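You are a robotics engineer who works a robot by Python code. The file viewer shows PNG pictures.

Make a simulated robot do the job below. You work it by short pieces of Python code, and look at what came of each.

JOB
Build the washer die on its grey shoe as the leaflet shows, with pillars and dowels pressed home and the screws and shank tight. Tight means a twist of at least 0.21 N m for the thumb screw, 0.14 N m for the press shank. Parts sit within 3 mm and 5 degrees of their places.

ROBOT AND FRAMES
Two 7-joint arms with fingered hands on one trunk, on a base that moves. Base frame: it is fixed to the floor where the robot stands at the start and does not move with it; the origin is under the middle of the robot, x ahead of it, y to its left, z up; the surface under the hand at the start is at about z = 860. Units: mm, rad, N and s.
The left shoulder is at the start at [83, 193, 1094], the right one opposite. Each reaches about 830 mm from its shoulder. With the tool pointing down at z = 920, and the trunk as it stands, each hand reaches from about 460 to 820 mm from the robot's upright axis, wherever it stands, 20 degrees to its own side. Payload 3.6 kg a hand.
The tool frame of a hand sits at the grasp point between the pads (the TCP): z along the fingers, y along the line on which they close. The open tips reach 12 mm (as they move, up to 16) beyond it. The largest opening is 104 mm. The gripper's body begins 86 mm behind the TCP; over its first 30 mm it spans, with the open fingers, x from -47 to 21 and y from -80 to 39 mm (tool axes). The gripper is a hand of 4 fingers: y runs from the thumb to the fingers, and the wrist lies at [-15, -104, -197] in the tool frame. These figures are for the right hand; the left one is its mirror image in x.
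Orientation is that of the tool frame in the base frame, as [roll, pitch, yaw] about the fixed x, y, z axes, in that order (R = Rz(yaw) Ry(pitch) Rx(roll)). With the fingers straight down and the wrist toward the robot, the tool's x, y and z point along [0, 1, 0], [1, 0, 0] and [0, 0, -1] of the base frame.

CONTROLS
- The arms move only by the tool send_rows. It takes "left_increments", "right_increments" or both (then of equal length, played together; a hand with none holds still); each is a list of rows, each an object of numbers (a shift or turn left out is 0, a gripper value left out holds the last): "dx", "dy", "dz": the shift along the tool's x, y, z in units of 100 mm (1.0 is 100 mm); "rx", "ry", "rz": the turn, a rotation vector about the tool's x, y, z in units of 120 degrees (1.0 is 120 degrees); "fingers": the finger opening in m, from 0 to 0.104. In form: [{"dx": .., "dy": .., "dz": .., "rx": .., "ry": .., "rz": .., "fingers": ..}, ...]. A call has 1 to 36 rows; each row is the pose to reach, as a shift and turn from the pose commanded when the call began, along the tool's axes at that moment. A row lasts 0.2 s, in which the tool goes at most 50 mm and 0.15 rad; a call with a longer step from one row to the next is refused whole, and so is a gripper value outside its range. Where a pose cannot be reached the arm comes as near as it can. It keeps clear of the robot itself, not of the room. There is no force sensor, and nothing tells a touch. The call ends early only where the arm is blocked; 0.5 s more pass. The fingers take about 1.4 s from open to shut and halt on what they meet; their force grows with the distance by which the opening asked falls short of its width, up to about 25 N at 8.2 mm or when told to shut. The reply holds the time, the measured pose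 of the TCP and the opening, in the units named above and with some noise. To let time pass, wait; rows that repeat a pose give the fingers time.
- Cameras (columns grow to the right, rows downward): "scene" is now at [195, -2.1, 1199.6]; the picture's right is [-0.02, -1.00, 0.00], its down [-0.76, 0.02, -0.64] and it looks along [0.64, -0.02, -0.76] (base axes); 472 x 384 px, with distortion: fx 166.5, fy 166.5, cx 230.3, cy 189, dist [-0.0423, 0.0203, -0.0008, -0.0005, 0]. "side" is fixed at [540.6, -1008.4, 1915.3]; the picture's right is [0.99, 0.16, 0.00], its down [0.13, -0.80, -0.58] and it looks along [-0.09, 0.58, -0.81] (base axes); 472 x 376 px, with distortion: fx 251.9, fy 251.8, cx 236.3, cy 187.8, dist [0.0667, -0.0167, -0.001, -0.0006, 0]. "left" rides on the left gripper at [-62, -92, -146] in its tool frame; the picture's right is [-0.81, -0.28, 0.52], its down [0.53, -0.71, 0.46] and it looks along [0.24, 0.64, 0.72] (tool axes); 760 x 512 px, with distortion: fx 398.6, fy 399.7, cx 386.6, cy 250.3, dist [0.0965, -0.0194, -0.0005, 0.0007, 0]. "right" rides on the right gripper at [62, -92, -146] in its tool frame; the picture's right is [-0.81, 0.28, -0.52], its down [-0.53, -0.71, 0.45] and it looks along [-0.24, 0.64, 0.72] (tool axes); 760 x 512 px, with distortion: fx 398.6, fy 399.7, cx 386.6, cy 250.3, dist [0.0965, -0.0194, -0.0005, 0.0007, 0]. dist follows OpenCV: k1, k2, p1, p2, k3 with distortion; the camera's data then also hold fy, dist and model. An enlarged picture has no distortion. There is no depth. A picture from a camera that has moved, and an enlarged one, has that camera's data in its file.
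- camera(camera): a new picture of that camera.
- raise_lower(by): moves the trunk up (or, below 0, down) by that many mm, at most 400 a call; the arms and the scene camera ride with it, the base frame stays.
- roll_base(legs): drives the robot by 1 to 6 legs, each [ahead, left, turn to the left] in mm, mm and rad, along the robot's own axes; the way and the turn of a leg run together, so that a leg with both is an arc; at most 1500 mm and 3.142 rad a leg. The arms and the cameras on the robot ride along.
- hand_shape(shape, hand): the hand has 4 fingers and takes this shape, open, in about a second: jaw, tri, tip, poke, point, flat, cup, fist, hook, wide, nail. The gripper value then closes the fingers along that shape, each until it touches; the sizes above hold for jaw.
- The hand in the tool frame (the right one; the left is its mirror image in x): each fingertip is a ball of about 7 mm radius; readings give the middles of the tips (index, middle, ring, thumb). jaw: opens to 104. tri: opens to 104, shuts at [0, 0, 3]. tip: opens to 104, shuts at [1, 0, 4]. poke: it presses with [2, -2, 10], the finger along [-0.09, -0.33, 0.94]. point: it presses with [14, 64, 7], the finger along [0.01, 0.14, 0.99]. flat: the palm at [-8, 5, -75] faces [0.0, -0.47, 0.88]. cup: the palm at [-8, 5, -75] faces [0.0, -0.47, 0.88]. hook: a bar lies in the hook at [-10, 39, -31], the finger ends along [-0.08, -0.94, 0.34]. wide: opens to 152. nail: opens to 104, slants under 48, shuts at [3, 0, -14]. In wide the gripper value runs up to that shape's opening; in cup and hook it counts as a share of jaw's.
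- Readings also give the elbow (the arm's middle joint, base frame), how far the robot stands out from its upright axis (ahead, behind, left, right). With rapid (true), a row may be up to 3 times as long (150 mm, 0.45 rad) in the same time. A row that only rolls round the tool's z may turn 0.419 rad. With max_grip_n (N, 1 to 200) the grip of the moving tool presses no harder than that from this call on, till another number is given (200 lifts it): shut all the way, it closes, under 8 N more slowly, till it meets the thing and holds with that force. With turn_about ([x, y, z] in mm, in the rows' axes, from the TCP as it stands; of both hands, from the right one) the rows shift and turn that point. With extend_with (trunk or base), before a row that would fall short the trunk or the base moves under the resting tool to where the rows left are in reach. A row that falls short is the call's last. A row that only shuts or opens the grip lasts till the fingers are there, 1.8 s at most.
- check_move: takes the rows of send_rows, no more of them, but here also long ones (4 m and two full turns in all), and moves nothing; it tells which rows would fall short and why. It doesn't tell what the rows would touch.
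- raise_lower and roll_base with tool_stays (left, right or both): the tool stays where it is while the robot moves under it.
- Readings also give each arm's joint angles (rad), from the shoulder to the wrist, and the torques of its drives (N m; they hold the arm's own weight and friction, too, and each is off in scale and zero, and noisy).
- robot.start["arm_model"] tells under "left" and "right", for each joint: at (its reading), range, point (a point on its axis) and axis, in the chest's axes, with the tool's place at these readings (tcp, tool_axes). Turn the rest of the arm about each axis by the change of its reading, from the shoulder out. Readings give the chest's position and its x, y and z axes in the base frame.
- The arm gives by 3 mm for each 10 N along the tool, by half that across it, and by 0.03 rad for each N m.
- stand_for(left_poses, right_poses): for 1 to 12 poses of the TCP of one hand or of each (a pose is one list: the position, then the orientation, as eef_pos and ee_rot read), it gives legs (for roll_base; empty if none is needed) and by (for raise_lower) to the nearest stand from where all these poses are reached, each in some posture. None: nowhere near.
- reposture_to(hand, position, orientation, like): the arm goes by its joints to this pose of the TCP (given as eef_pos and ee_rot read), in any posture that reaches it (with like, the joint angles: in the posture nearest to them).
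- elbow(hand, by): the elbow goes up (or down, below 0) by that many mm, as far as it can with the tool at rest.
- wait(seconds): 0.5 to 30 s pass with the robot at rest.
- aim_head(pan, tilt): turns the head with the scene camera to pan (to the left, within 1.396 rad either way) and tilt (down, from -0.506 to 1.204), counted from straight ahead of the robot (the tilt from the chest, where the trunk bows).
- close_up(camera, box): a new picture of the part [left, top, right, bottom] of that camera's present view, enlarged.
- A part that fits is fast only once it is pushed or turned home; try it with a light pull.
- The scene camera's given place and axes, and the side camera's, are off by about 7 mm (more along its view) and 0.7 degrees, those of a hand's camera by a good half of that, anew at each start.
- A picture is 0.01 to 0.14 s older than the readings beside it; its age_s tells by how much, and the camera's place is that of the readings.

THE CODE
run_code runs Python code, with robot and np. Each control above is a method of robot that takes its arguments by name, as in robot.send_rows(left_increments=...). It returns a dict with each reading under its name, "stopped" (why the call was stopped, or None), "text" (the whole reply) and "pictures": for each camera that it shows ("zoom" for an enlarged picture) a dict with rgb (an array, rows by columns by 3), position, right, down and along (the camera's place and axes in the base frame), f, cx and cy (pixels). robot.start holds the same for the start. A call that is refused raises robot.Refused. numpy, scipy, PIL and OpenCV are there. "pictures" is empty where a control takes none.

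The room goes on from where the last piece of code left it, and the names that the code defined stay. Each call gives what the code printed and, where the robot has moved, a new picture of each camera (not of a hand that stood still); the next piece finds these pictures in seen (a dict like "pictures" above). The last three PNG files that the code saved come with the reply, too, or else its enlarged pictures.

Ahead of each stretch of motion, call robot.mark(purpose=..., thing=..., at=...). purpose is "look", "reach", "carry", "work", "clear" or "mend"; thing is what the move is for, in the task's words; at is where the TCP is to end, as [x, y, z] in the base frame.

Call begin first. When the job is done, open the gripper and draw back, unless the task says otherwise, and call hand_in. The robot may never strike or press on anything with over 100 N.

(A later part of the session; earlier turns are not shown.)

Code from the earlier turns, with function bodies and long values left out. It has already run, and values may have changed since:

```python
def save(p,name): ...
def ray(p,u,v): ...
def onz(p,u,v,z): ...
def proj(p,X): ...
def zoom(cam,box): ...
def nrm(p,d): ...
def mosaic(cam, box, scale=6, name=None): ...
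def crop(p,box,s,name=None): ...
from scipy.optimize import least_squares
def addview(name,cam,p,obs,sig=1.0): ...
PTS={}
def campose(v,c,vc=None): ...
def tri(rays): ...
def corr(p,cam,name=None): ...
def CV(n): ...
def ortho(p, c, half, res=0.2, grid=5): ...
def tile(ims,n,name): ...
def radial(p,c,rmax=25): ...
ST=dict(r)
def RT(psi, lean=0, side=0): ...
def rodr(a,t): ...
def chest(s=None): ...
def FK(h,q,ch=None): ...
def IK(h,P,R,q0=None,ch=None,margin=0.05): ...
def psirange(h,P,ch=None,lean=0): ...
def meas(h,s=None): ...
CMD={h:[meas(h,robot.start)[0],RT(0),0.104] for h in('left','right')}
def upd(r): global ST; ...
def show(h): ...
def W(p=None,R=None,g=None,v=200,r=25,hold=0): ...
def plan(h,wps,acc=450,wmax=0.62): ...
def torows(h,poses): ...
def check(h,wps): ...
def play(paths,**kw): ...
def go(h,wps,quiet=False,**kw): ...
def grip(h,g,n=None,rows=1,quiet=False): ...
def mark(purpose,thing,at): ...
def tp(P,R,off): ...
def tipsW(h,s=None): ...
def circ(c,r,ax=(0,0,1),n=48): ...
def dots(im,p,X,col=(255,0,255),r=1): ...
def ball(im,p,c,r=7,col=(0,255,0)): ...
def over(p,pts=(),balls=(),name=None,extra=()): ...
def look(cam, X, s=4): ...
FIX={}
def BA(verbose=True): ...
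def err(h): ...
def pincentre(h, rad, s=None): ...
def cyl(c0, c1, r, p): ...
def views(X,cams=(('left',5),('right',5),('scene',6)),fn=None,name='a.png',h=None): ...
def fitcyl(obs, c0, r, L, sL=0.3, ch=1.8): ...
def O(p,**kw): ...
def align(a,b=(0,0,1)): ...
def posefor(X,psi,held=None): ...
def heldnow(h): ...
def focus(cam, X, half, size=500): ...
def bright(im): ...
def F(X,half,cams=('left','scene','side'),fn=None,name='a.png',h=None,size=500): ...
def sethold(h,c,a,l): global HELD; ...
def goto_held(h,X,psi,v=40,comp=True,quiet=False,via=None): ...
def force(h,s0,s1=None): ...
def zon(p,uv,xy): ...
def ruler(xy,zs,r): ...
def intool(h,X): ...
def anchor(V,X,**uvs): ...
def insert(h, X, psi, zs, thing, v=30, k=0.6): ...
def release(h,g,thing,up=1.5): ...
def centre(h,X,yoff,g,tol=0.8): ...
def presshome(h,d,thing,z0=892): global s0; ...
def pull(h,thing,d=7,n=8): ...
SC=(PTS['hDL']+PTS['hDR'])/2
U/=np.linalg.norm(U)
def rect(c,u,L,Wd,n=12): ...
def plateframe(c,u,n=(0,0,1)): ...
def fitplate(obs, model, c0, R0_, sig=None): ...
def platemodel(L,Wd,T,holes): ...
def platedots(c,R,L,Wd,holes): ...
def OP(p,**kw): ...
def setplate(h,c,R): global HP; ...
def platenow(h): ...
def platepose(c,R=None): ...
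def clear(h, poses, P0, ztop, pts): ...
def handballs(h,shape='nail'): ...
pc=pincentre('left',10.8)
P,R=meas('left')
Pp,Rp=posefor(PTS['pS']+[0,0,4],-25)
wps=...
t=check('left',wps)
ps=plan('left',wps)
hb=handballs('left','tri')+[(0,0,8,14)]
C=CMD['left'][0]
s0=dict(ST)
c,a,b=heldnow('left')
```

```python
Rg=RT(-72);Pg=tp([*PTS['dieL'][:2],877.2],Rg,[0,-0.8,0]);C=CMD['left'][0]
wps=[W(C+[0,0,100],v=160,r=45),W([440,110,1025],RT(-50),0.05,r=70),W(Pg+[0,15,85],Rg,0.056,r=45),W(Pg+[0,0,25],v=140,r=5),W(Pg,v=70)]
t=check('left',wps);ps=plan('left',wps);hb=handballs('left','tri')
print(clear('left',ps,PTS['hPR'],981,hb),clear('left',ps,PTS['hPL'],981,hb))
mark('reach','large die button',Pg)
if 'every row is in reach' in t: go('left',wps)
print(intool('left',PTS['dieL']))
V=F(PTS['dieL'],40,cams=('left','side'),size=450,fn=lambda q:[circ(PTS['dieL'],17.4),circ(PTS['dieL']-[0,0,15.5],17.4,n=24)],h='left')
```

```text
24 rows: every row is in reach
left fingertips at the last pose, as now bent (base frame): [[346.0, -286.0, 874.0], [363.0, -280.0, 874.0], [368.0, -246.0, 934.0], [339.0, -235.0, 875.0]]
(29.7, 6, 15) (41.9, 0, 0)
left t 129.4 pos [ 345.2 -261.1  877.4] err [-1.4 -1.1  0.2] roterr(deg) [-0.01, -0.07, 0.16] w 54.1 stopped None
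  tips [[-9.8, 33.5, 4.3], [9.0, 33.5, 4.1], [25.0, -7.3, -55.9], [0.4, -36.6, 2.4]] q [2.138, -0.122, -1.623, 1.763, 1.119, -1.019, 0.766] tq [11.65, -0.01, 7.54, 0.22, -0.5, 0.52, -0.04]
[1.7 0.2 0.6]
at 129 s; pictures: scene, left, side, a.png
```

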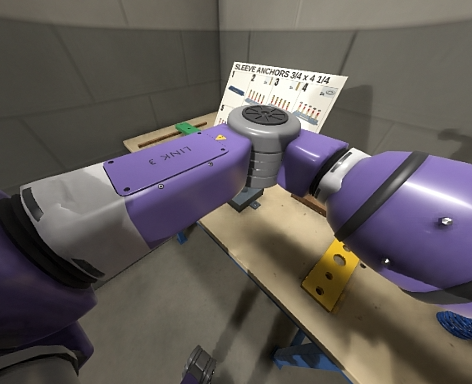

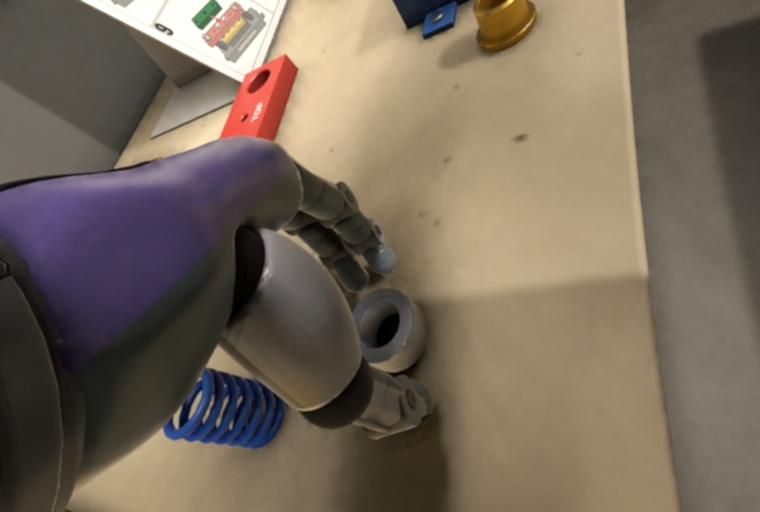

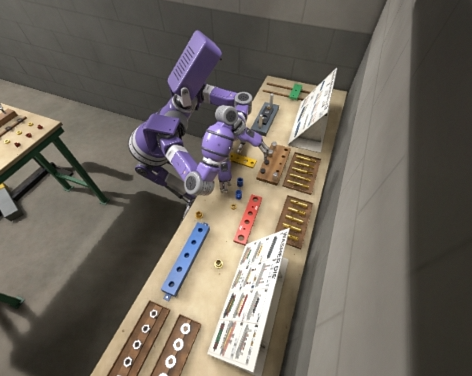

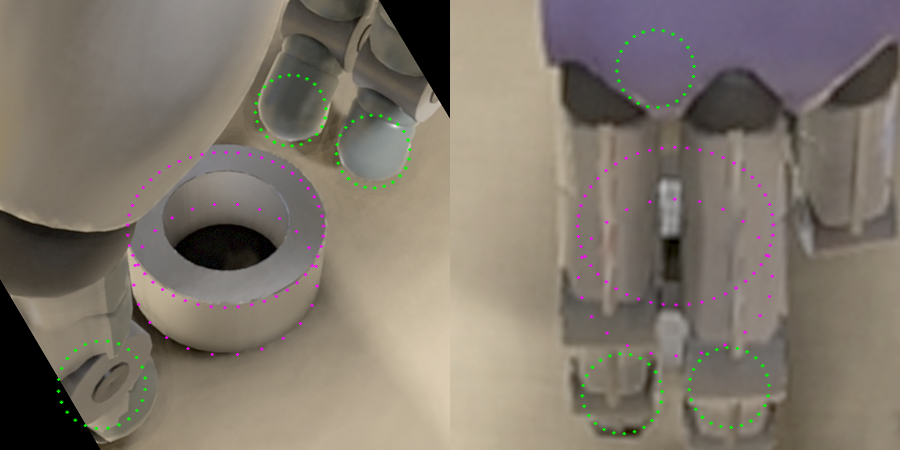

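```python
go('left',[W(CMD['left'][0]+CMD['left'][1]@[1.4,0,0.7],g=0.046,v=15)],quiet=True);print(intool('left',PTS['dieL']))
grip('left',0.0,n=7);pc=pincentre('left',17.4);print(pc)
P,R=meas('left');it=intool('left',PTS['dieL'])
HELD=dict(b=np.array([(pc[0]+it[0])/2,pc[1],P[2]-861.1-0.5]),a=np.array([0,0,1.]),L=15.8)
Pp,Rp=posefor(PTS['pB']+[-0.2,0.5,4],-25);C=CMD['left'][0]
wps=[W(C+[0,0,15],v=60,r=5),W(C+[5,15,110],r=50),W([440,100,1028],RT(-40),r=60),W(Pp+[-3,-3,105],Rp,r=40),W(Pp+[0,0,20],v=140,r=5),W(Pp,v=60)]
t=check('left',wps);ps=plan('left',wps);hb=handballs('left','tri')+[(0,0,8,20),(0,-30,2,9),(-9,30,3,8),(9,30,3,8)]
print(clear('left',ps,PTS['hPR'],981,hb),clear('left',ps,PTS['hPL'],981,hb))
if 'every row is in reach' in t and pc[2]>20:
    mark('carry','large die button',Pp)
    go('left',wps);c,a,b=heldnow('left');print(pincentre('left',17.4))
    V=F(PTS['pB']+[0,0,8],36,fn=lambda q:[circ(c,17.4,a,32),circ(b,17.4,a,32),circ(PTS['pB'],19,n=32)])
```

```text
[-1.1  0.4  0.9]
left t 131.6 pos [ 347.9 -260.1  877.7] err [-0.  -0.5  1.2] roterr(deg) [0.12, -0.08, 0.11] w 27.6 stopped None
  tips [[-8.9, 20.6, 3.9], [9.0, 19.6, 4.3], [26.0, -7.2, -60.9], [-1.2, -24.3, 2.7]] q [2.136, -0.119, -1.623, 1.761, 1.122, -1.018, 0.759] tq [12.86, -0.29, 7.45, 0.14, -0.4, 0.57, -0.14]
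[-1.1 -1.2 23.1]
23 rows: every row is in reach
left fingertips at the last pose, as now bent (base frame): [[519.0, 260.0, 923.0], [527.0, 276.0, 923.0], [509.0, 302.0, 987.0], [483.0, 286.0, 924.0]]
(21.3, 15, 19) (87.3, 22, 0)
left t 136.6 pos [504.3 277.2 925.5] err [-0.4  1.  -0.9] roterr(deg) [-0.09, -0.19, -0.14] w 27.0 stopped None
  tips [[-8.9, 20.6, 3.9], [9.0, 19.6, 4.3], [25.3, -4.2, -66.4], [-1.2, -24.3, 2.7]] q [2.066, 1.368, -1.391, 2.046, 1.438, -1.038, 0.274] tq [9.41, 1.6, 7.05, -0.17, -0.19, 0.86, -0.08]
[-1.1 -1.2 23.1]
at 137 s; pictures: scene, left, side, a.png
```

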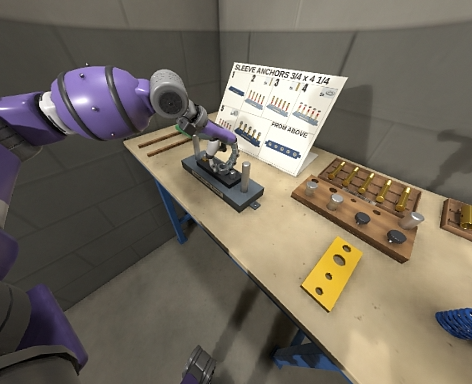

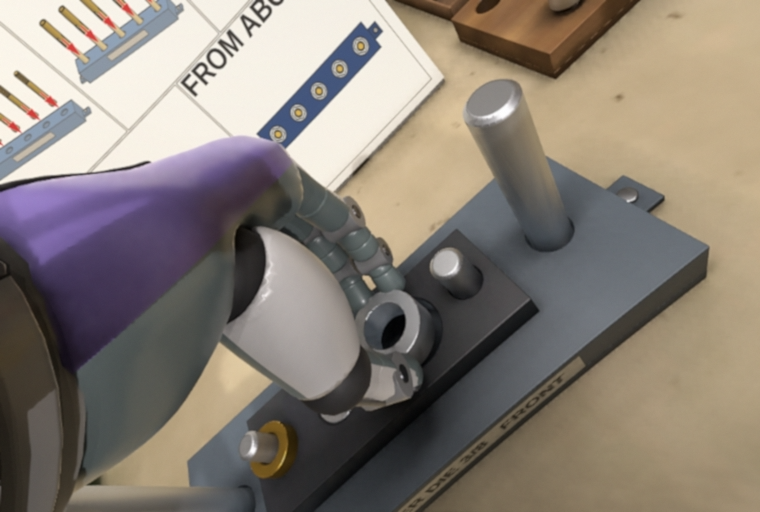

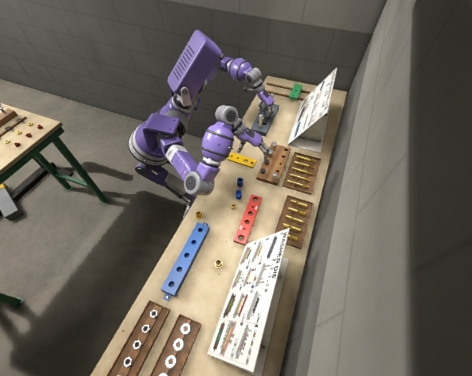

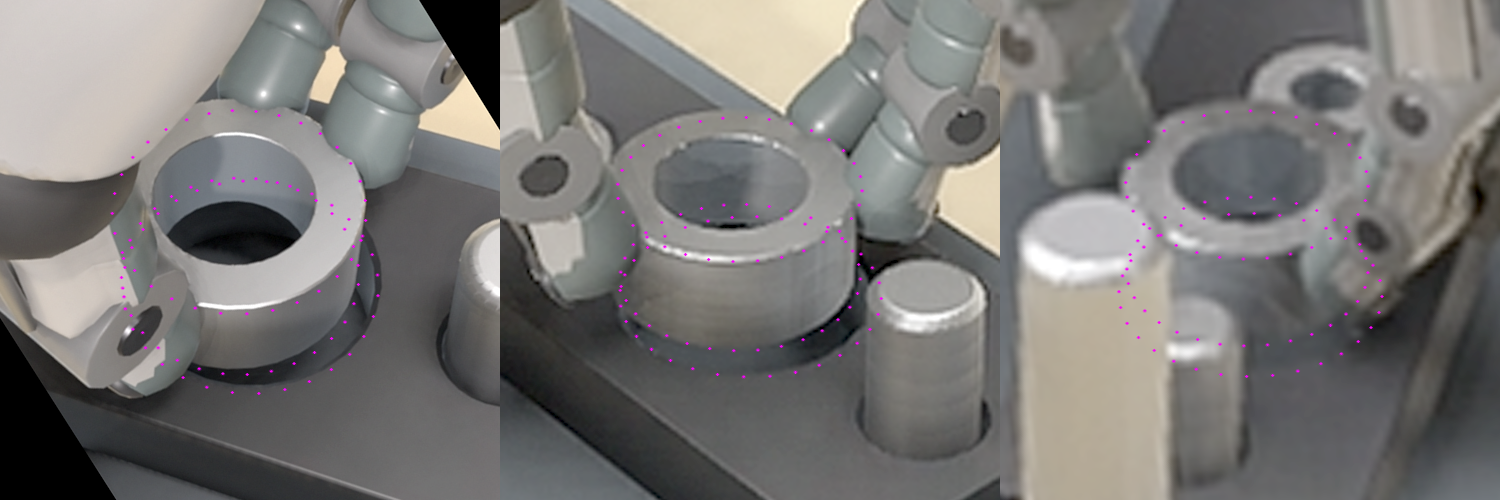

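```python
def shift(V,**ds):
    for cam,d in ds.items(): V[cam]['cx']+=d[0];V[cam]['cy']+=d[1]
shift(V,left=(4,-8),scene=(-3,-5),side=(-3,-4))
rs=[ray(V['left'],234,198),ray(V['scene'],232,179),ray(V['side'],248,173)]
X=tri(rs);print(X-PTS['pB'],[np.linalg.norm(np.cross(X-o,d)).round(1) for o,d in rs],intool('left',X))
HELD=dict(b=intool('left',X)+[0,0,15.8],a=np.array([0,0,1.]),L=15.8)
d=(X-PTS['pB'])*[1,1,0]
C=CMD['left'][0];s0=dict(ST)
go('left',[W(C-0.85*d+[0,0,-1.5],v=10)],quiet=True);c,a,b=heldnow('left');print(b-PTS['pB'])
V=F(PTS['pB']+[0,0,8],36,size=450,fn=lambda q:[circ(PTS['pB'],19,n=32)])
```

```text
[-0.1  2.8 18.7] [np.float64(0.3), np.float64(0.2), np.float64(0.4)] [ 0.2 -1.3  0.5]
[-0.6  0.2  2.2]
at 137 s; pictures: scene, side, a.png
```

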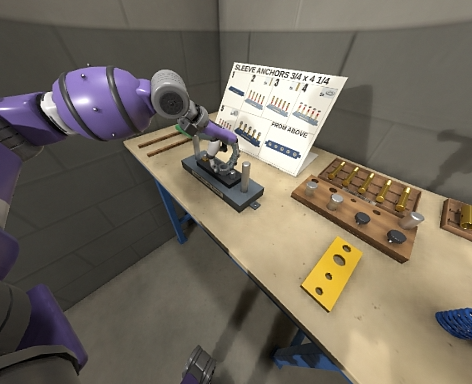

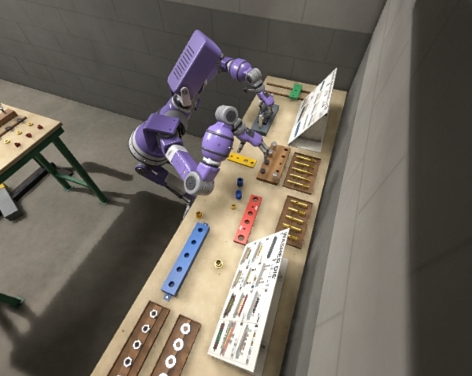

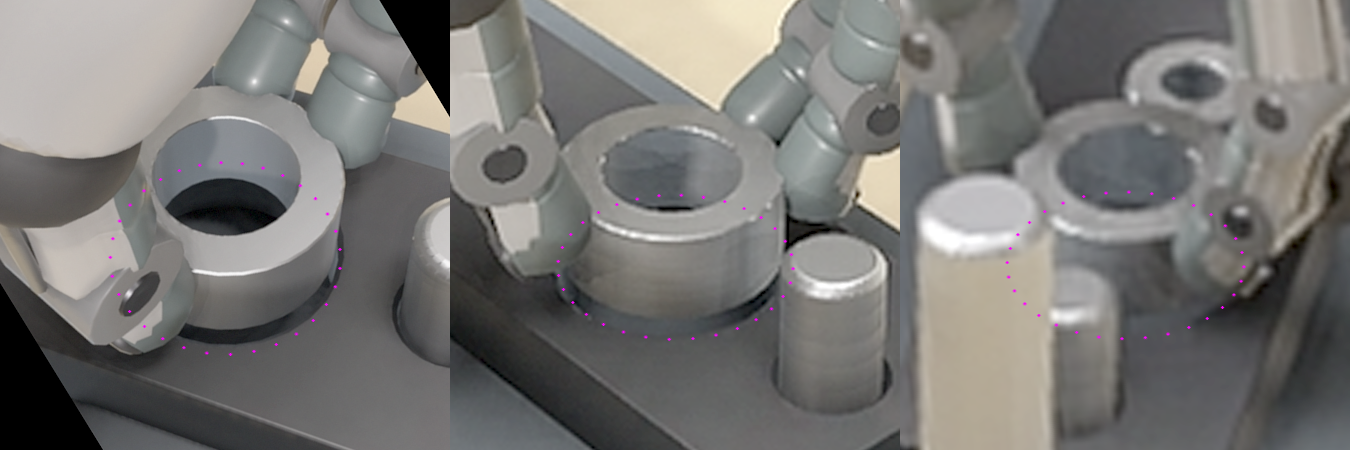

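```python
C=CMD['left'][0];s0=dict(ST)
go('left',[W(C+[0.4,0,-8],v=15)]);print(force('left',s0),heldnow('left')[2]-PTS['pB'])
c,a,b=heldnow('left')
V=F(PTS['pB']+[0,0,8],36,size=450,cams=('left','scene'),fn=lambda q:[circ(c,17.4,a,32)])
```

```text
left t 138.0 pos [505.8 273.3 919.9] err [ 0.6 -0.6  3. ] roterr(deg) [-0.03, -0.59, -0.2] w 27.0 stopped None
  tips [[-9.2, 19.4, 4.3], [9.6, 19.6, 4.2], [25.3, -4.2, -66.4], [-0.6, -24.3, 2.7]] q [2.053, 1.36, -1.396, 2.049, 1.415, -1.023, 0.29] tq [7.86, 0.12, 6.26, 0.35, -0.17, 1.06, -0.02]
[ 1.8 -0.9 -3.7] [ 1.5 -1.1 -2.7]
at 138 s; pictures: scene, left, side, a.png
```

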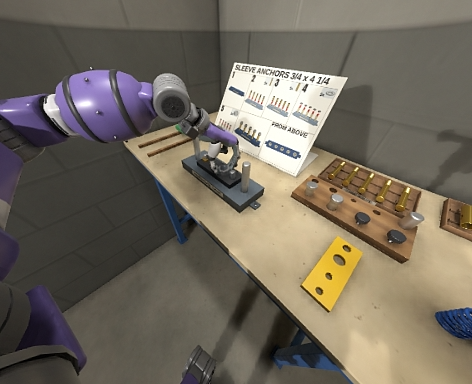

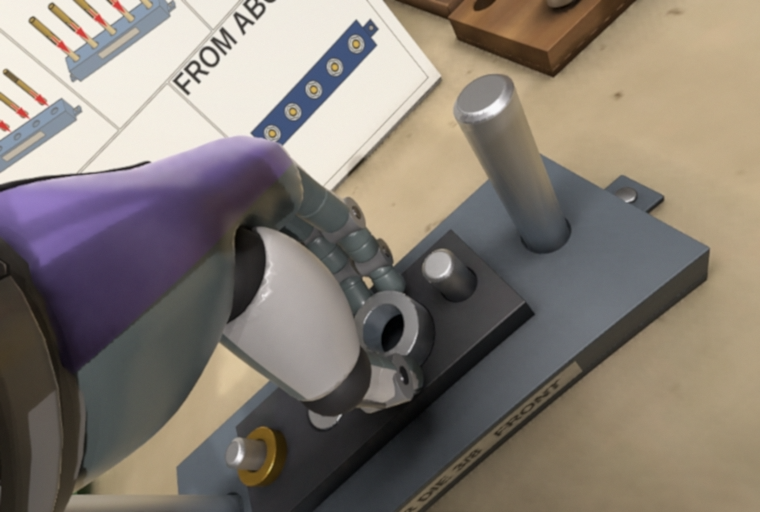

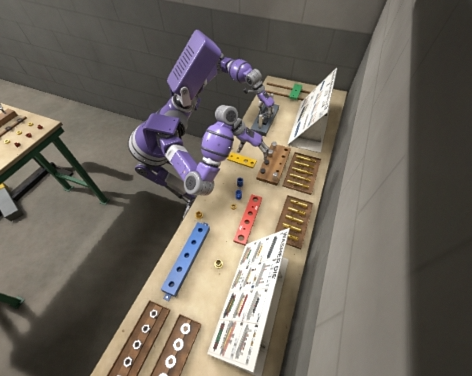

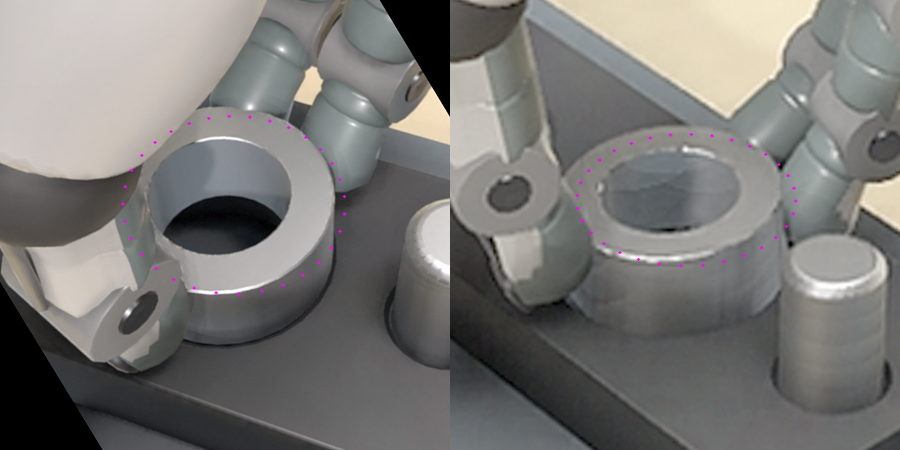

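```python
C=CMD['left'][0]
go('left',[W(C+[-1.7,1.1,-0.5],v=8)]);print(force('left',s0),heldnow('left')[2]-PTS['pB'])
c,a,b=heldnow('left')
V=F(PTS['pB']+[0,0,8],36,size=450,fn=lambda q:[circ(c,17.4,a,32)])
```

```text
left t 138.8 pos [504.2 274.9 918.2] err [ 0.7 -0.1  1.8] roterr(deg) [0.04, -0.31, -0.31] w 26.4 stopped None
  tips [[-8.7, 20.2, 3.7], [8.8, 20.2, 3.1], [25.3, -4.2, -66.4], [-0.3, -23.9, 3.2]] q [2.049, 1.367, -1.396, 2.053, 1.415, -1.021, 0.288] tq [7.86, 1.6, 6.19, -0.23, -0.06, 0.41, -0.14]
[-0.7  2.  -2.7] [-0.1  0.5 -4.4]
at 139 s; pictures: scene, side, a.png
```

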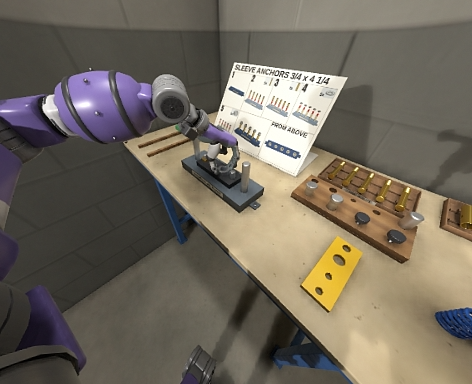

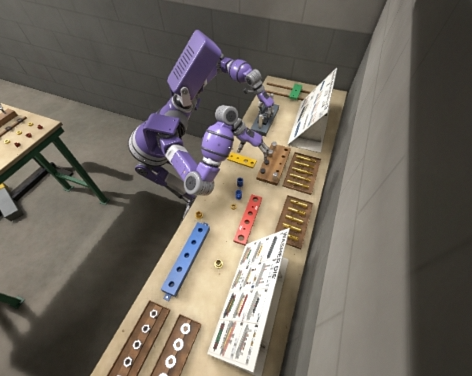

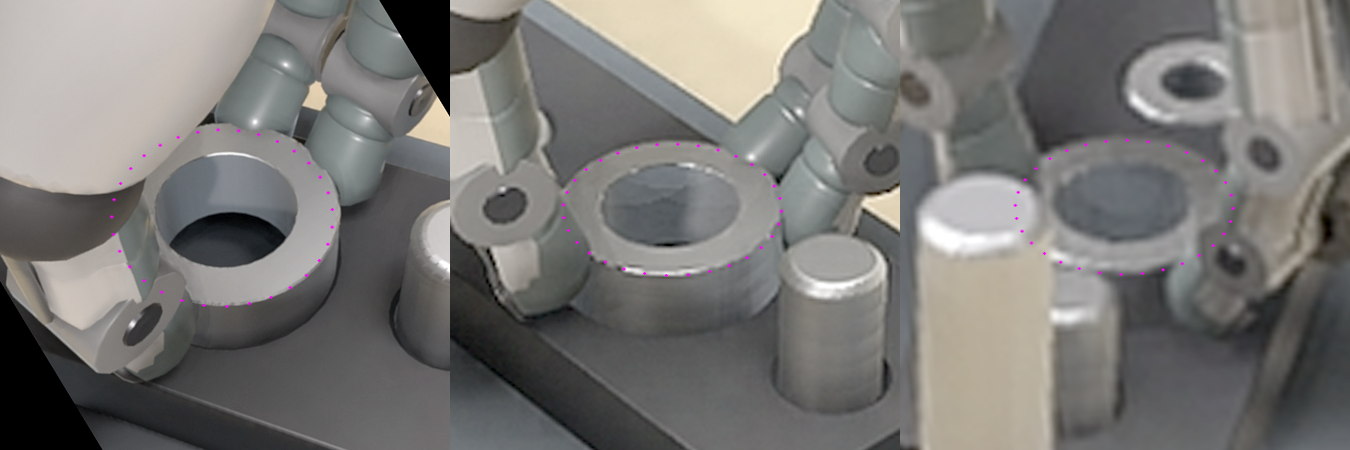

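```python
Pm=release('left',0.046,'large die button',up=0.5)
V=F(PTS['pB']+[0,0,4],36,size=400,fn=lambda q:[circ(PTS['pB'],17.4,n=32)])
```

```text
at 140 s; pictures: scene, left, side, a.png
```

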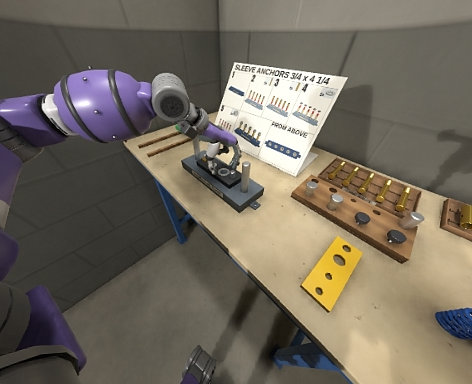

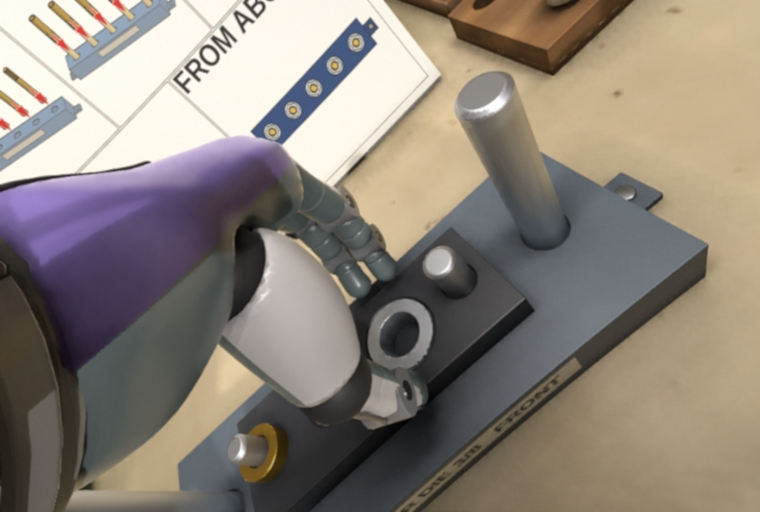

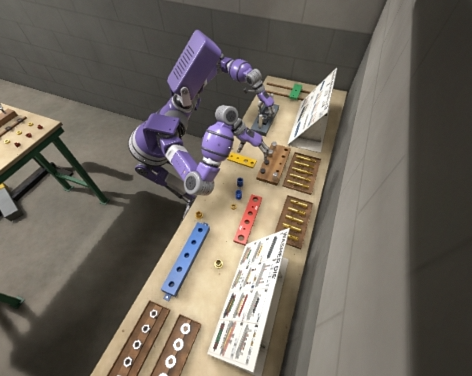

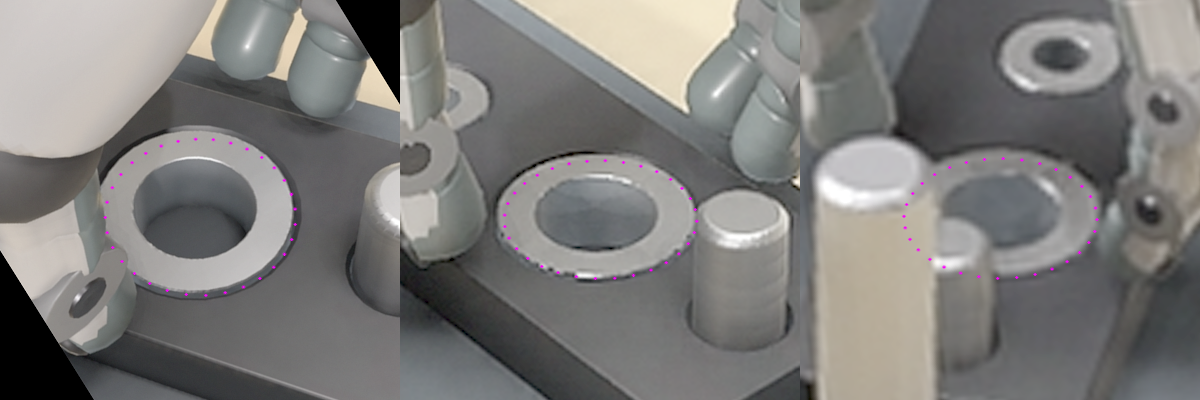

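```python
C=CMD['left'][0]
wl=[W(C+[0,0,112],v=160,r=45),W([505,430,1040],RT(-20),0.075)]
Rg=RT(0);Pg=tp([*PTS['ring2'][:2],852.5],Rg,[-1.5,0.5,0])
wr=[W(Pg+[10,20,130],Rg,0.04,r=60),W(Pg+[0,0,45],g=0.038,v=150,r=10),W(Pg+[0,0,20],v=70)]
check('left',wl);check('right',wr+[W(Pg)])
Pd=np.array([*PTS['hDR'][:2],900])
check('right',[W([430,-300,1000],RT(5)),W([470,0,1030],RT(25)),W(Pd+[0,0,110],RT(31)),W(Pd)])
print(robot.stand_for(right_poses=[[*Pd,np.pi,0,np.radians(121)],[*(Pd+[0,0,110]),np.pi,0,np.radians(121)]])['text'])
```

```text
9 rows: every row is in reach
left fingertips at the last pose, as now bent (base frame): [[531.0, 412.0, 1036.0], [536.0, 428.0, 1037.0], [507.0, 456.0, 1097.0], [476.0, 441.0, 1038.0]]
12 rows: every row is in reach
right fingertips at the last pose, as now bent (base frame): [[477.0, -365.0, 850.0], [478.0, -382.0, 849.0], [478.0, -399.0, 853.0], [360.0, -371.0, 850.0]]
22 rows: every row is in reach
right fingertips at the last pose, as now bent (base frame): [[541.0, 273.0, 897.0], [551.0, 259.0, 896.0], [560.0, 245.0, 900.0], [444.0, 208.0, 898.0]]
legs: [[75.0, 0.0, 0.0]]
by: 0.0
at 140 s; pictures: scene, side
```

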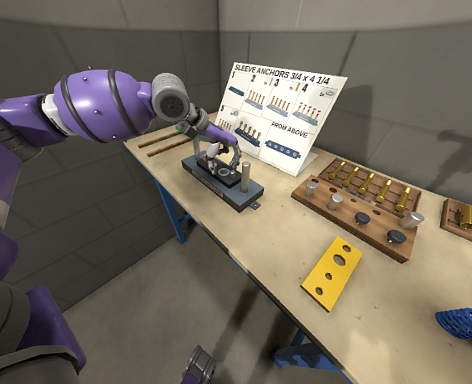

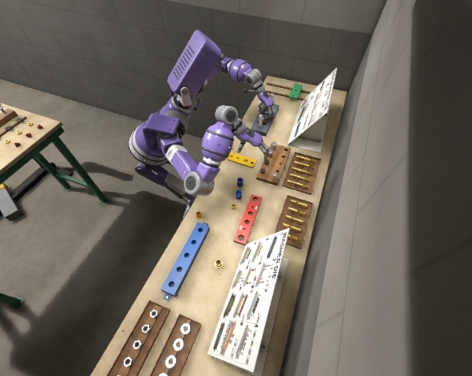

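```python
mark('reach','large brass ring',Pg)
upd(robot.hand_shape(shape='nail',hand='right'));CMD['right'][2]=0.104
play({'left':plan('left',wl),'right':plan('right',wr)});show('left');show('right')
print(intool('right',PTS['ring2']))
V=F(PTS['ring2']+[0,0,10],45,cams=('right','side'),fn=lambda q:[circ(PTS['ring2'],13.7),circ(PTS['ring2'],8.5,n=24)],h='right')
R2=mosaic('right',[0,60,470,512],2.5);over(corr(R2,'right'),[k for k in PTS if k[0] not in 'im'],tipsW('right')[[0,3]],'b.png');STR2=dict(ST)
```

```text
left t 143.7 pos [ 505.1  431.6 1039.9] err [ 0.1  1.6 -0.1] roterr(deg) [-0.2, 0.11, 0.02] w 78.7 stopped None
  tips [[-7.7, 45.6, 5.2], [8.0, 45.1, 4.2], [24.7, -5.9, -56.2], [1.0, -45.0, 3.2]] q [2.239, 1.429, -1.215, 1.597, 1.705, -1.382, -0.155] tq [8.54, -1.51, 6.43, 0.58, 0.01, 0.72, 0.0]
right t 143.7 pos [ 418.5 -371.5  871.3] err [-0.6 -0.3 -1.2] roterr(deg) [0.0, -0.03, 0.07] w 37.4 stopped None
  tips [[1.6, 26.3, -14.5], [-8.9, -4.3, -47.0], [-24.2, -7.2, -55.4], [1.9, -27.4, -14.9]] q [1.515, 1.787, -1.124, 2.283, -2.011, 0.826, -2.41] tq [5.24, 6.77, 6.65, -0.11, -0.41, -0.53, 0.18]
[1.8 0.1 2.7]
at 144 s; pictures: scene, right, left, side, a.png, b.png
```

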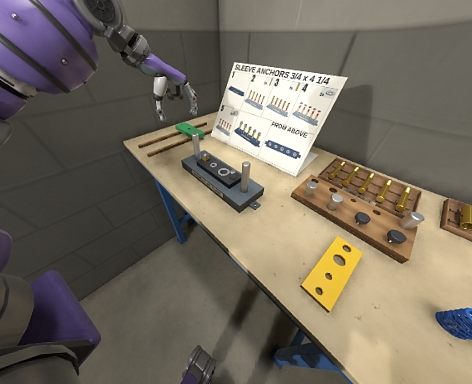

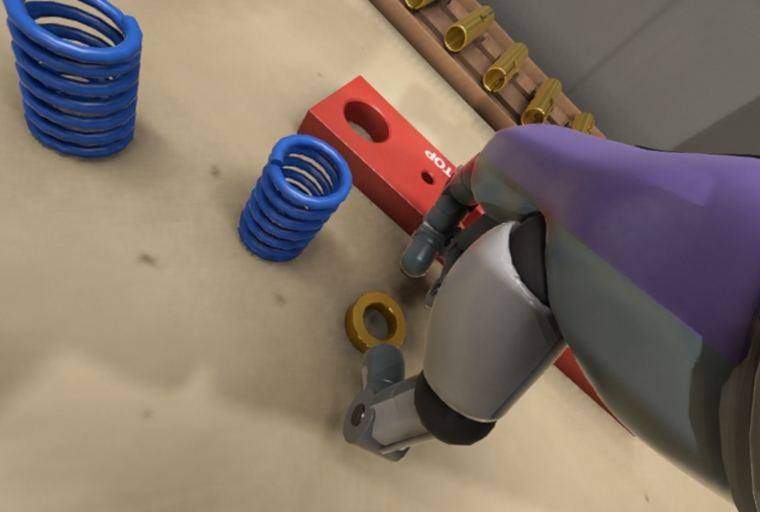

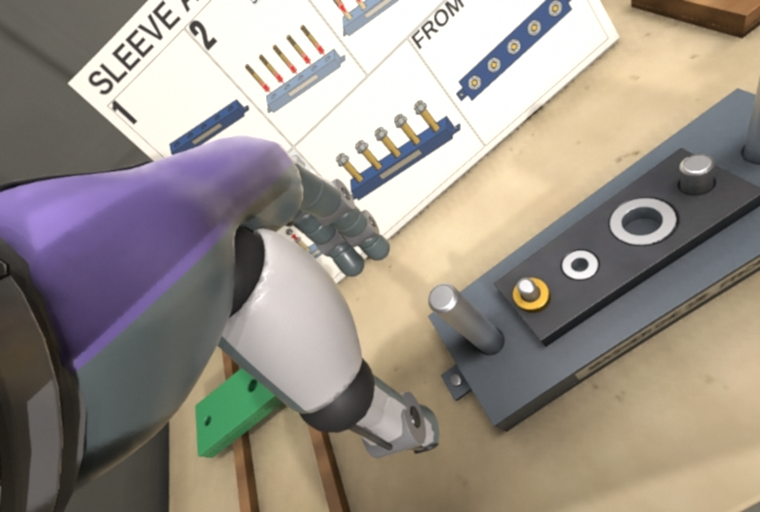

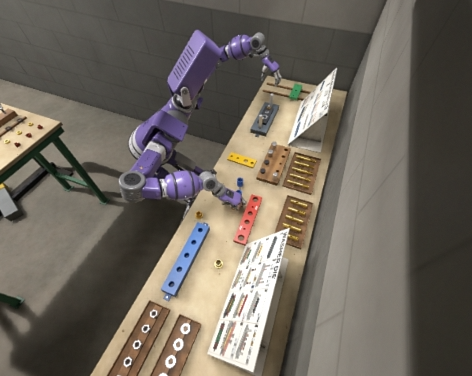

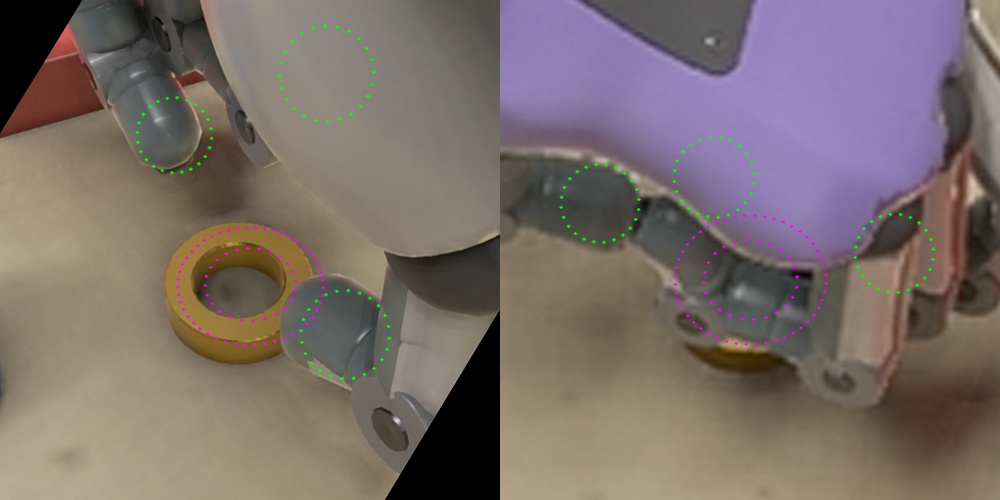

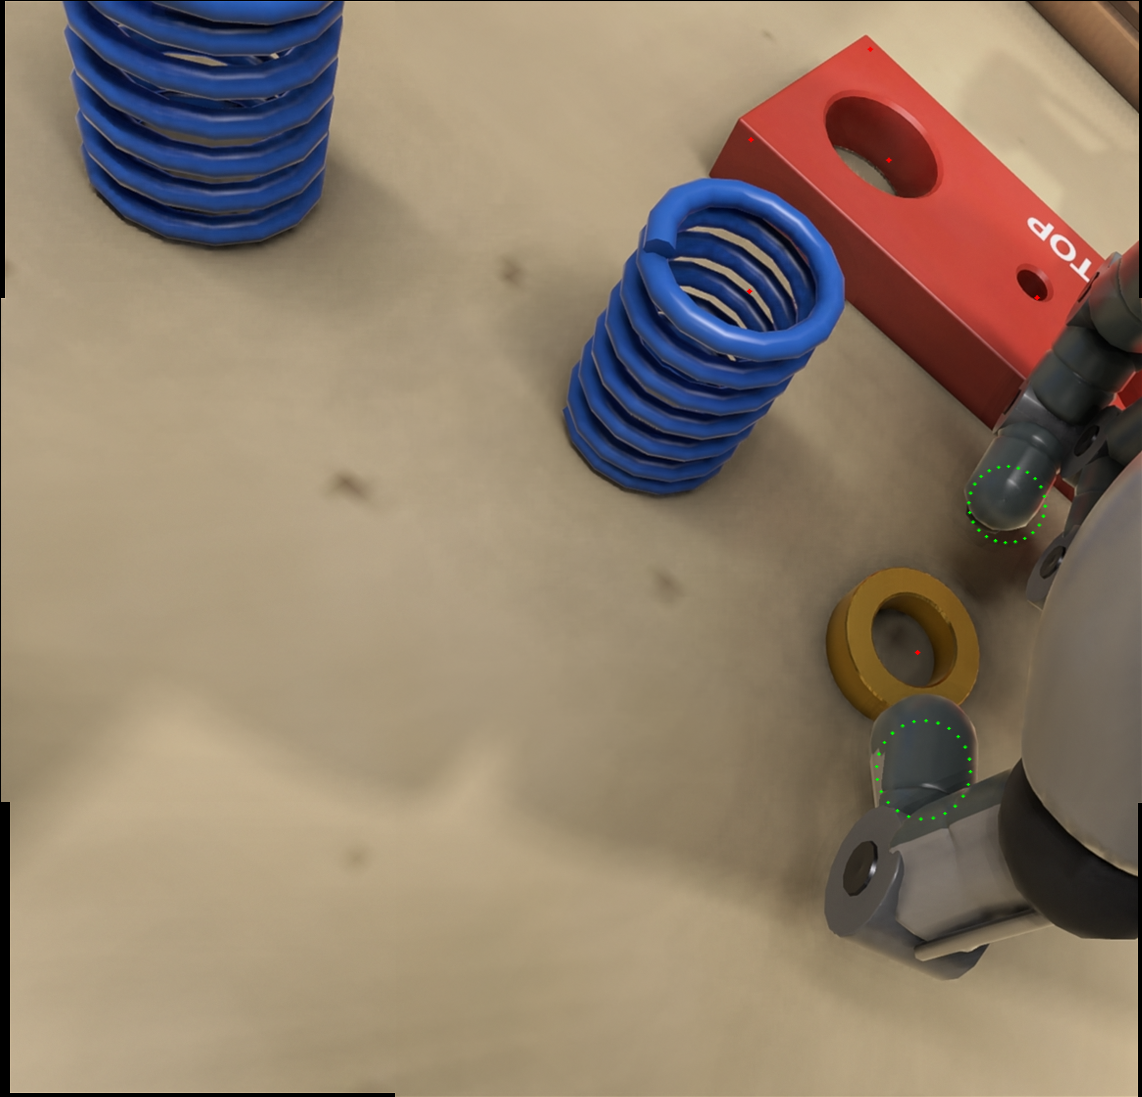

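```python
FIX['i2']=(tipsW('right',STR2)[0],0.8)
addview('R2','right',R2,dict(dBL=(866,36),dFL=(740,119),dA=(883,144),dB=(1034,282),ring2=(913,640),i2=(1003,495)),2.0)
ring1_now=PTS['ring1'].copy()
BA()
for k in['ring2','dA','dF','sp1','sp2','hPL','hDL','hDR','hPR','yA','yD','bush1','bush2']:print(k,PTS[k],end=' ')
q=corr(R2,'right');X=onz(q,913,640,869.1);print('\nring2',X,intool('right',X))
```

```text
S1 0.5; S6 1.3 ('gFR', 3.5); D1 0.8; L0 1.2; S2 0.9; R0 1.3; D2 1.3 ('rBR', 5.3); S3 0.8; S5 1.5 ('sc1', 3.7) ('sc2', 3.2); S4 0.8; S7 1.4; L1 2.7; R1 1.2; S8 1.4; R2 1.4; 
scene [-0.66, 0.34, -0.05] [9.39, 1.85, -3.26]
side [0.13, -0.21, 0.18] [-0.64, -5.61, -0.77]
left [-0.14, 0.31, -0.12] [0.46, -0.32, -3.85]
right [0.12, -0.34, -0.15] [-0.08, 3.48, 2.95]
ring2 [ 417.5 -368.4  870.8] dA [ 518.1 -318.8  879.7] dF [ 478.6 -531.4  879.6] sp1 [ 427.4 -232.4  909.1] sp2 [ 431.6 -309.3  908.9] hPL [530.  403.1 892. ] hDL [520.6 357.9 892. ] hDR [493.8 237.3 892. ] hPR [484.  192.4 892. ] yA [472.  -77.7 872.2] yD [352.1 -46.9 872.3] bush1 [ 262.7 -441.8  885.1] bush2 [ 403.3 -657.1  883.5] 
ring2 [ 418.7 -368.9  869.1] [2.6 0.2 2.2]
at 144 s; pictures: none, as the robot has not moved
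```

```python
FIX['sFRb']=(np.array([429.7,172.6,861.3]),np.array([50,50,0.08]))
FIX['rFRb']=(np.array([507.9,-183,861.3]),np.array([50,50,0.08]))
FIX['hDR']=(np.array([495,238.3,890.3]),np.array([.4,.4,.3]))
FIX['hDL']=(np.array([521.8,359.3,890.3]),np.array([.4,.4,.3]))
BA()
for k in['ring2','dA','dF','sp1','sp2','hPL','hDL','hDR','hPR','yA','yD','bush1','bush2']:print(k,PTS[k],end=' ')
q=corr(R2,'right');X=onz(q,913,640,869.2);print('\nring2',X,intool('right',X))
```

```text
S1 0.5; S6 1.3 ('gFR', 3.5); D1 0.8; L0 1.3; S2 0.9; R0 1.3; D2 1.3 ('rBR', 5.4) ('dFR', 3.0); S3 0.8; S5 1.5 ('sc1', 3.7) ('sc2', 3.2); S4 0.8; S7 1.4; L1 2.8; R1 0.9; S8 0.8; R2 1.6; 
scene [-0.66, 0.32, -0.06] [9.35, 2.26, -2.59]
side [0.12, -0.17, 0.15] [-0.82, -4.24, -2.55]
left [-0.12, 0.26, -0.13] [0.42, -0.17, -2.51]
right [0.2, -0.38, -0.13] [0.06, 3.96, 4.28]
ring2 [ 418.4 -369.1  869.2] dA [ 519.2 -319.4  878.2] dF [ 479.7 -532.5  878.1] sp1 [ 428.3 -232.8  907.5] sp2 [ 432.5 -310.   907.4] hPL [531.2 404.5 890.3] hDL [521.8 359.2 890.3] hDR [494.9 238.3 890.3] hPR [485.1 193.2 890.3] yA [473.1 -77.7 870.5] yD [352.8 -46.8 870.5] bush1 [ 263.3 -442.8  883.5] bush2 [ 404.2 -658.5  882. ] 
ring2 [ 418.7 -368.9  869.2] [2.6 0.2 2.1]
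at 144 s; pictures: none, as the robot has not moved
```

```python
C=CMD['right'][0];s0=dict(ST)
go('right',[W(C+[0.4,0.5,-19.8],v=50)]);print(force('right',s0))
grip('right',0.0,n=5)
T=np.array(ST['right_fingertips']);mid=(T[0]+T[3])/2;w=ST['right_gripper_width']
HELD=dict(b=np.array([1.5,0.3,-7.1]),a=np.array([0,0,1.]),L=8)
Pp,Rp=posefor([*PTS['hDR'][:2],936],32);C=CMD['right'][0]
wps=[W(C+[0,0,24],v=40,r=5),W(C+[5,5,120],r=50),W([465,0,1020],RT(25),r=70),W(Pp+[-4,-4,85],Rp,r=30),W(Pp+[0,0,20],v=120,r=5),W(Pp,v=60)]
t=check('right',wps);ps=plan('right',wps+[W(Pp-[0,0,25])]);print(clear('right',ps,PTS['hPR'],981,handballs('right')))
if 'every row is in reach' in t and w>18:
    mark('carry','large brass ring',Pp)
    go('right',wps);c,a,b=heldnow('right')
    V=F(PTS['DRt']+[0,0,3],30,cams=('right','scene','left'),fn=lambda q:[circ(c,13.7,a,32),circ(PTS['DRt'],6.3,n=16),circ([*PTS['hDR'][:2],906.5],9.3,n=24)])
```

```text
right t 144.5 pos [ 420.6 -370.4  853.6] err [1.1 0.3 0.9] roterr(deg) [0.0, -0.09, 0.07] w 37.4 stopped None
  tips [[1.6, 26.3, -14.5], [-8.9, -4.3, -47.0], [-25.1, -7.5, -56.0], [1.9, -27.4, -14.9]] q [1.487, 1.768, -1.159, 2.274, -2.084, 0.791, -2.367] tq [4.66, 6.64, 6.16, -0.1, -0.34, -0.53, 0.16]
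[-0.   0.  -1.5]
right t 145.2 pos [ 420.7 -370.3  853.9] err [1.2 0.4 1.2] roterr(deg) [0.0, -0.09, 0.07] w 26.9 stopped None
  tips [[3.1, 18.9, -13.2], [-8.9, -4.3, -47.0], [-25.1, -7.5, -56.0], [1.6, -20.8, -14.8]] q [1.487, 1.768, -1.159, 2.274, -2.084, 0.791, -2.365] tq [4.04, 7.4, 5.86, 0.22, -0.11, -0.32, 0.06]
26 rows: every row is in reach
right fingertips at the last pose, as now bent (base frame): [[510.0, 250.0, 943.0], [497.0, 228.0, 976.0], [503.0, 212.0, 985.0], [476.0, 228.0, 944.0]]
(4.5, 27, 6)
right t 150.9 pos [494.4 237.6 929.4] err [-1.1  0.8  0.5] roterr(deg) [0.12, 0.03, -0.13] w 23.0 stopped None
  tips [[2.7, 18.5, -13.9], [-9.1, -2.5, -57.4], [-25.1, -5.2, -63.8], [2.5, -19.5, -14.4]] q [2.244, -0.143, -1.578, 1.429, -2.042, 1.239, -2.025] tq [16.73, 1.51, 7.13, -0.35, -0.6, -0.45, 0.2]
at 151 s; pictures: scene, right, side, a.png
```

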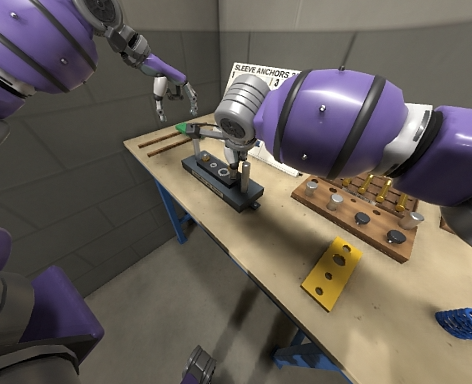

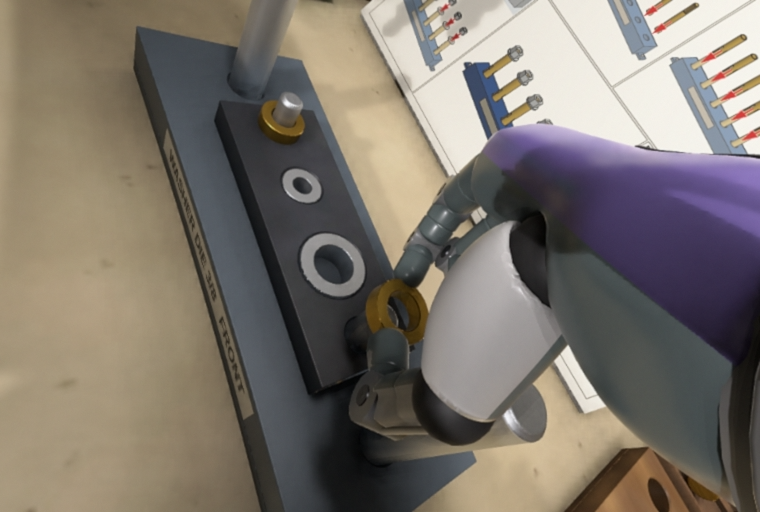

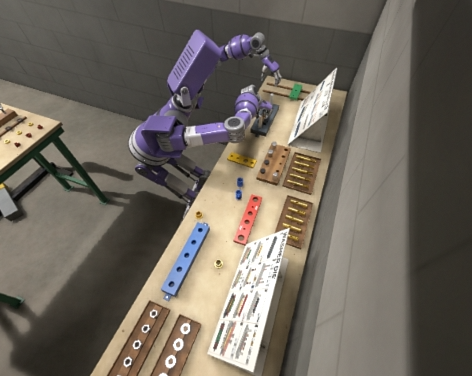

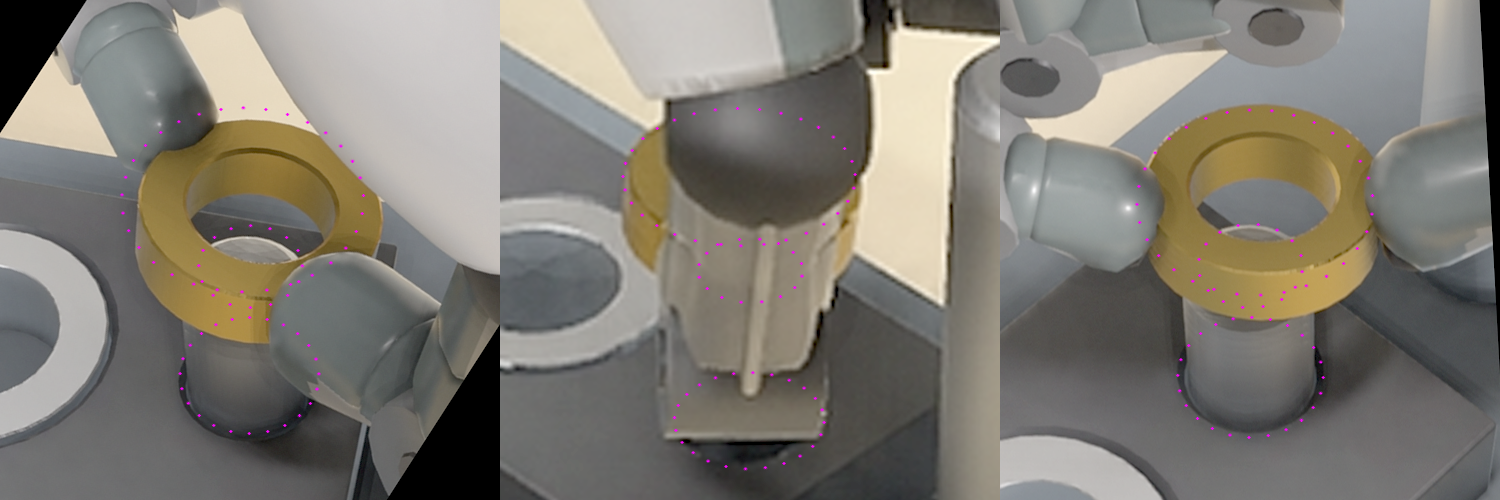

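```python
def fitring(obs,c0,rfree=False):
    # obs: (pic, radius, depth below top face, (u,v))
    rays=[(r_,dz,*ray(p,*uv)) for p,r_,dz,uv in obs]
    def res(x):
        c=x[:3];a=np.array([x[3],x[4],-1.]);a/=np.linalg.norm(a);out=[x[3]/0.3*0.2,x[4]/0.3*0.2]
        for r_,dz,o,d in rays:
            cc=c+a*dz;X=o+d*((cc-o)@a)/(d@a);v=X-cc;v/=np.linalg.norm(v);n=np.cross(np.cross(a,v),d);n/=np.linalg.norm(n)
            out.append((np.linalg.norm(X-cc)-r_)*abs(n@v))
        return np.array(out)
    s=least_squares(res,[*c0,0,0]);a=np.array([s.x[3],s.x[4],-1.]);a/=np.linalg.norm(a)
    print('top',s.x[:3],'tilt',np.degrees(a[:2]),'res',s.fun[2:]);return s.x[:3],a
def OR(p,r_,dz,*uvs): return [(p,r_,dz,uv) for uv in uvs]
shift(V,right=(-2,8),left=(0,-2))
obs=OR(V['right'],13.8,0.3,(140,200),(250,120),(381,215),(255,298))+OR(V['right'],9,0,(186,205),(262,149),(339,208),(262,264))+OR(V['left'],13.8,.3,(262,105),(258,272))+OR(V['left'],9,0,(188,185),(263,132),(340,185),(262,239))+OR(V['right'],13.8,7.6,(250,342))+OR(V['left'],13.8,7.6,(258,319))
c,a=fitring(obs,c);sethold('right',c,a,8);print(c+8*a-PTS['DRt'])
```

```text
top [494.1 236.5 944. ] tilt [-2.3  6.5] res [ 0.1  0.1 -0.  -0.1 -0.3 -0.1 -0.1 -0.   0.1 -0.  -0.1 -0.  -0.1 -0.2  0.1  0.4]
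held [ 0.2 -0.6 -6.7] [6.6 1.5]
[-1.2 -0.7  6.1]
at 151 s; pictures: none, as the robot has not moved
```

```python
Pp,Rp=posefor([*PTS['hDR'][:2],932],32);wps=[W(Pp,Rp,v=25),W(Pp-[0,0,22])]
t=check('right',wps);print(clear('right',plan('right',wps),PTS['hPR'],981,handballs('right')))
if 'every row is in reach' in t:
    d=insert('right',PTS['hDR'],32,[932],'large brass ring',v=40,k=0.5)
    c,a,b=heldnow('right')
    V=F(PTS['DRt']+[0,0,3],25,size=400,cams=('right','left'),fn=lambda q:[circ(c,13.7,a,32),circ(PTS['DRt'],6.3,n=16)])
```

```text
10 rows: every row is in reach
right fingertips at the last pose, as now bent (base frame): [[509.0, 252.0, 916.0], [496.0, 235.0, 961.0], [502.0, 222.0, 970.0], [477.0, 231.0, 918.0]]
(9.9, 0, 0)
lined up, off [ 0.5 -1.2  0.7]
at 152 s; pictures: scene, right, side, a.png
```

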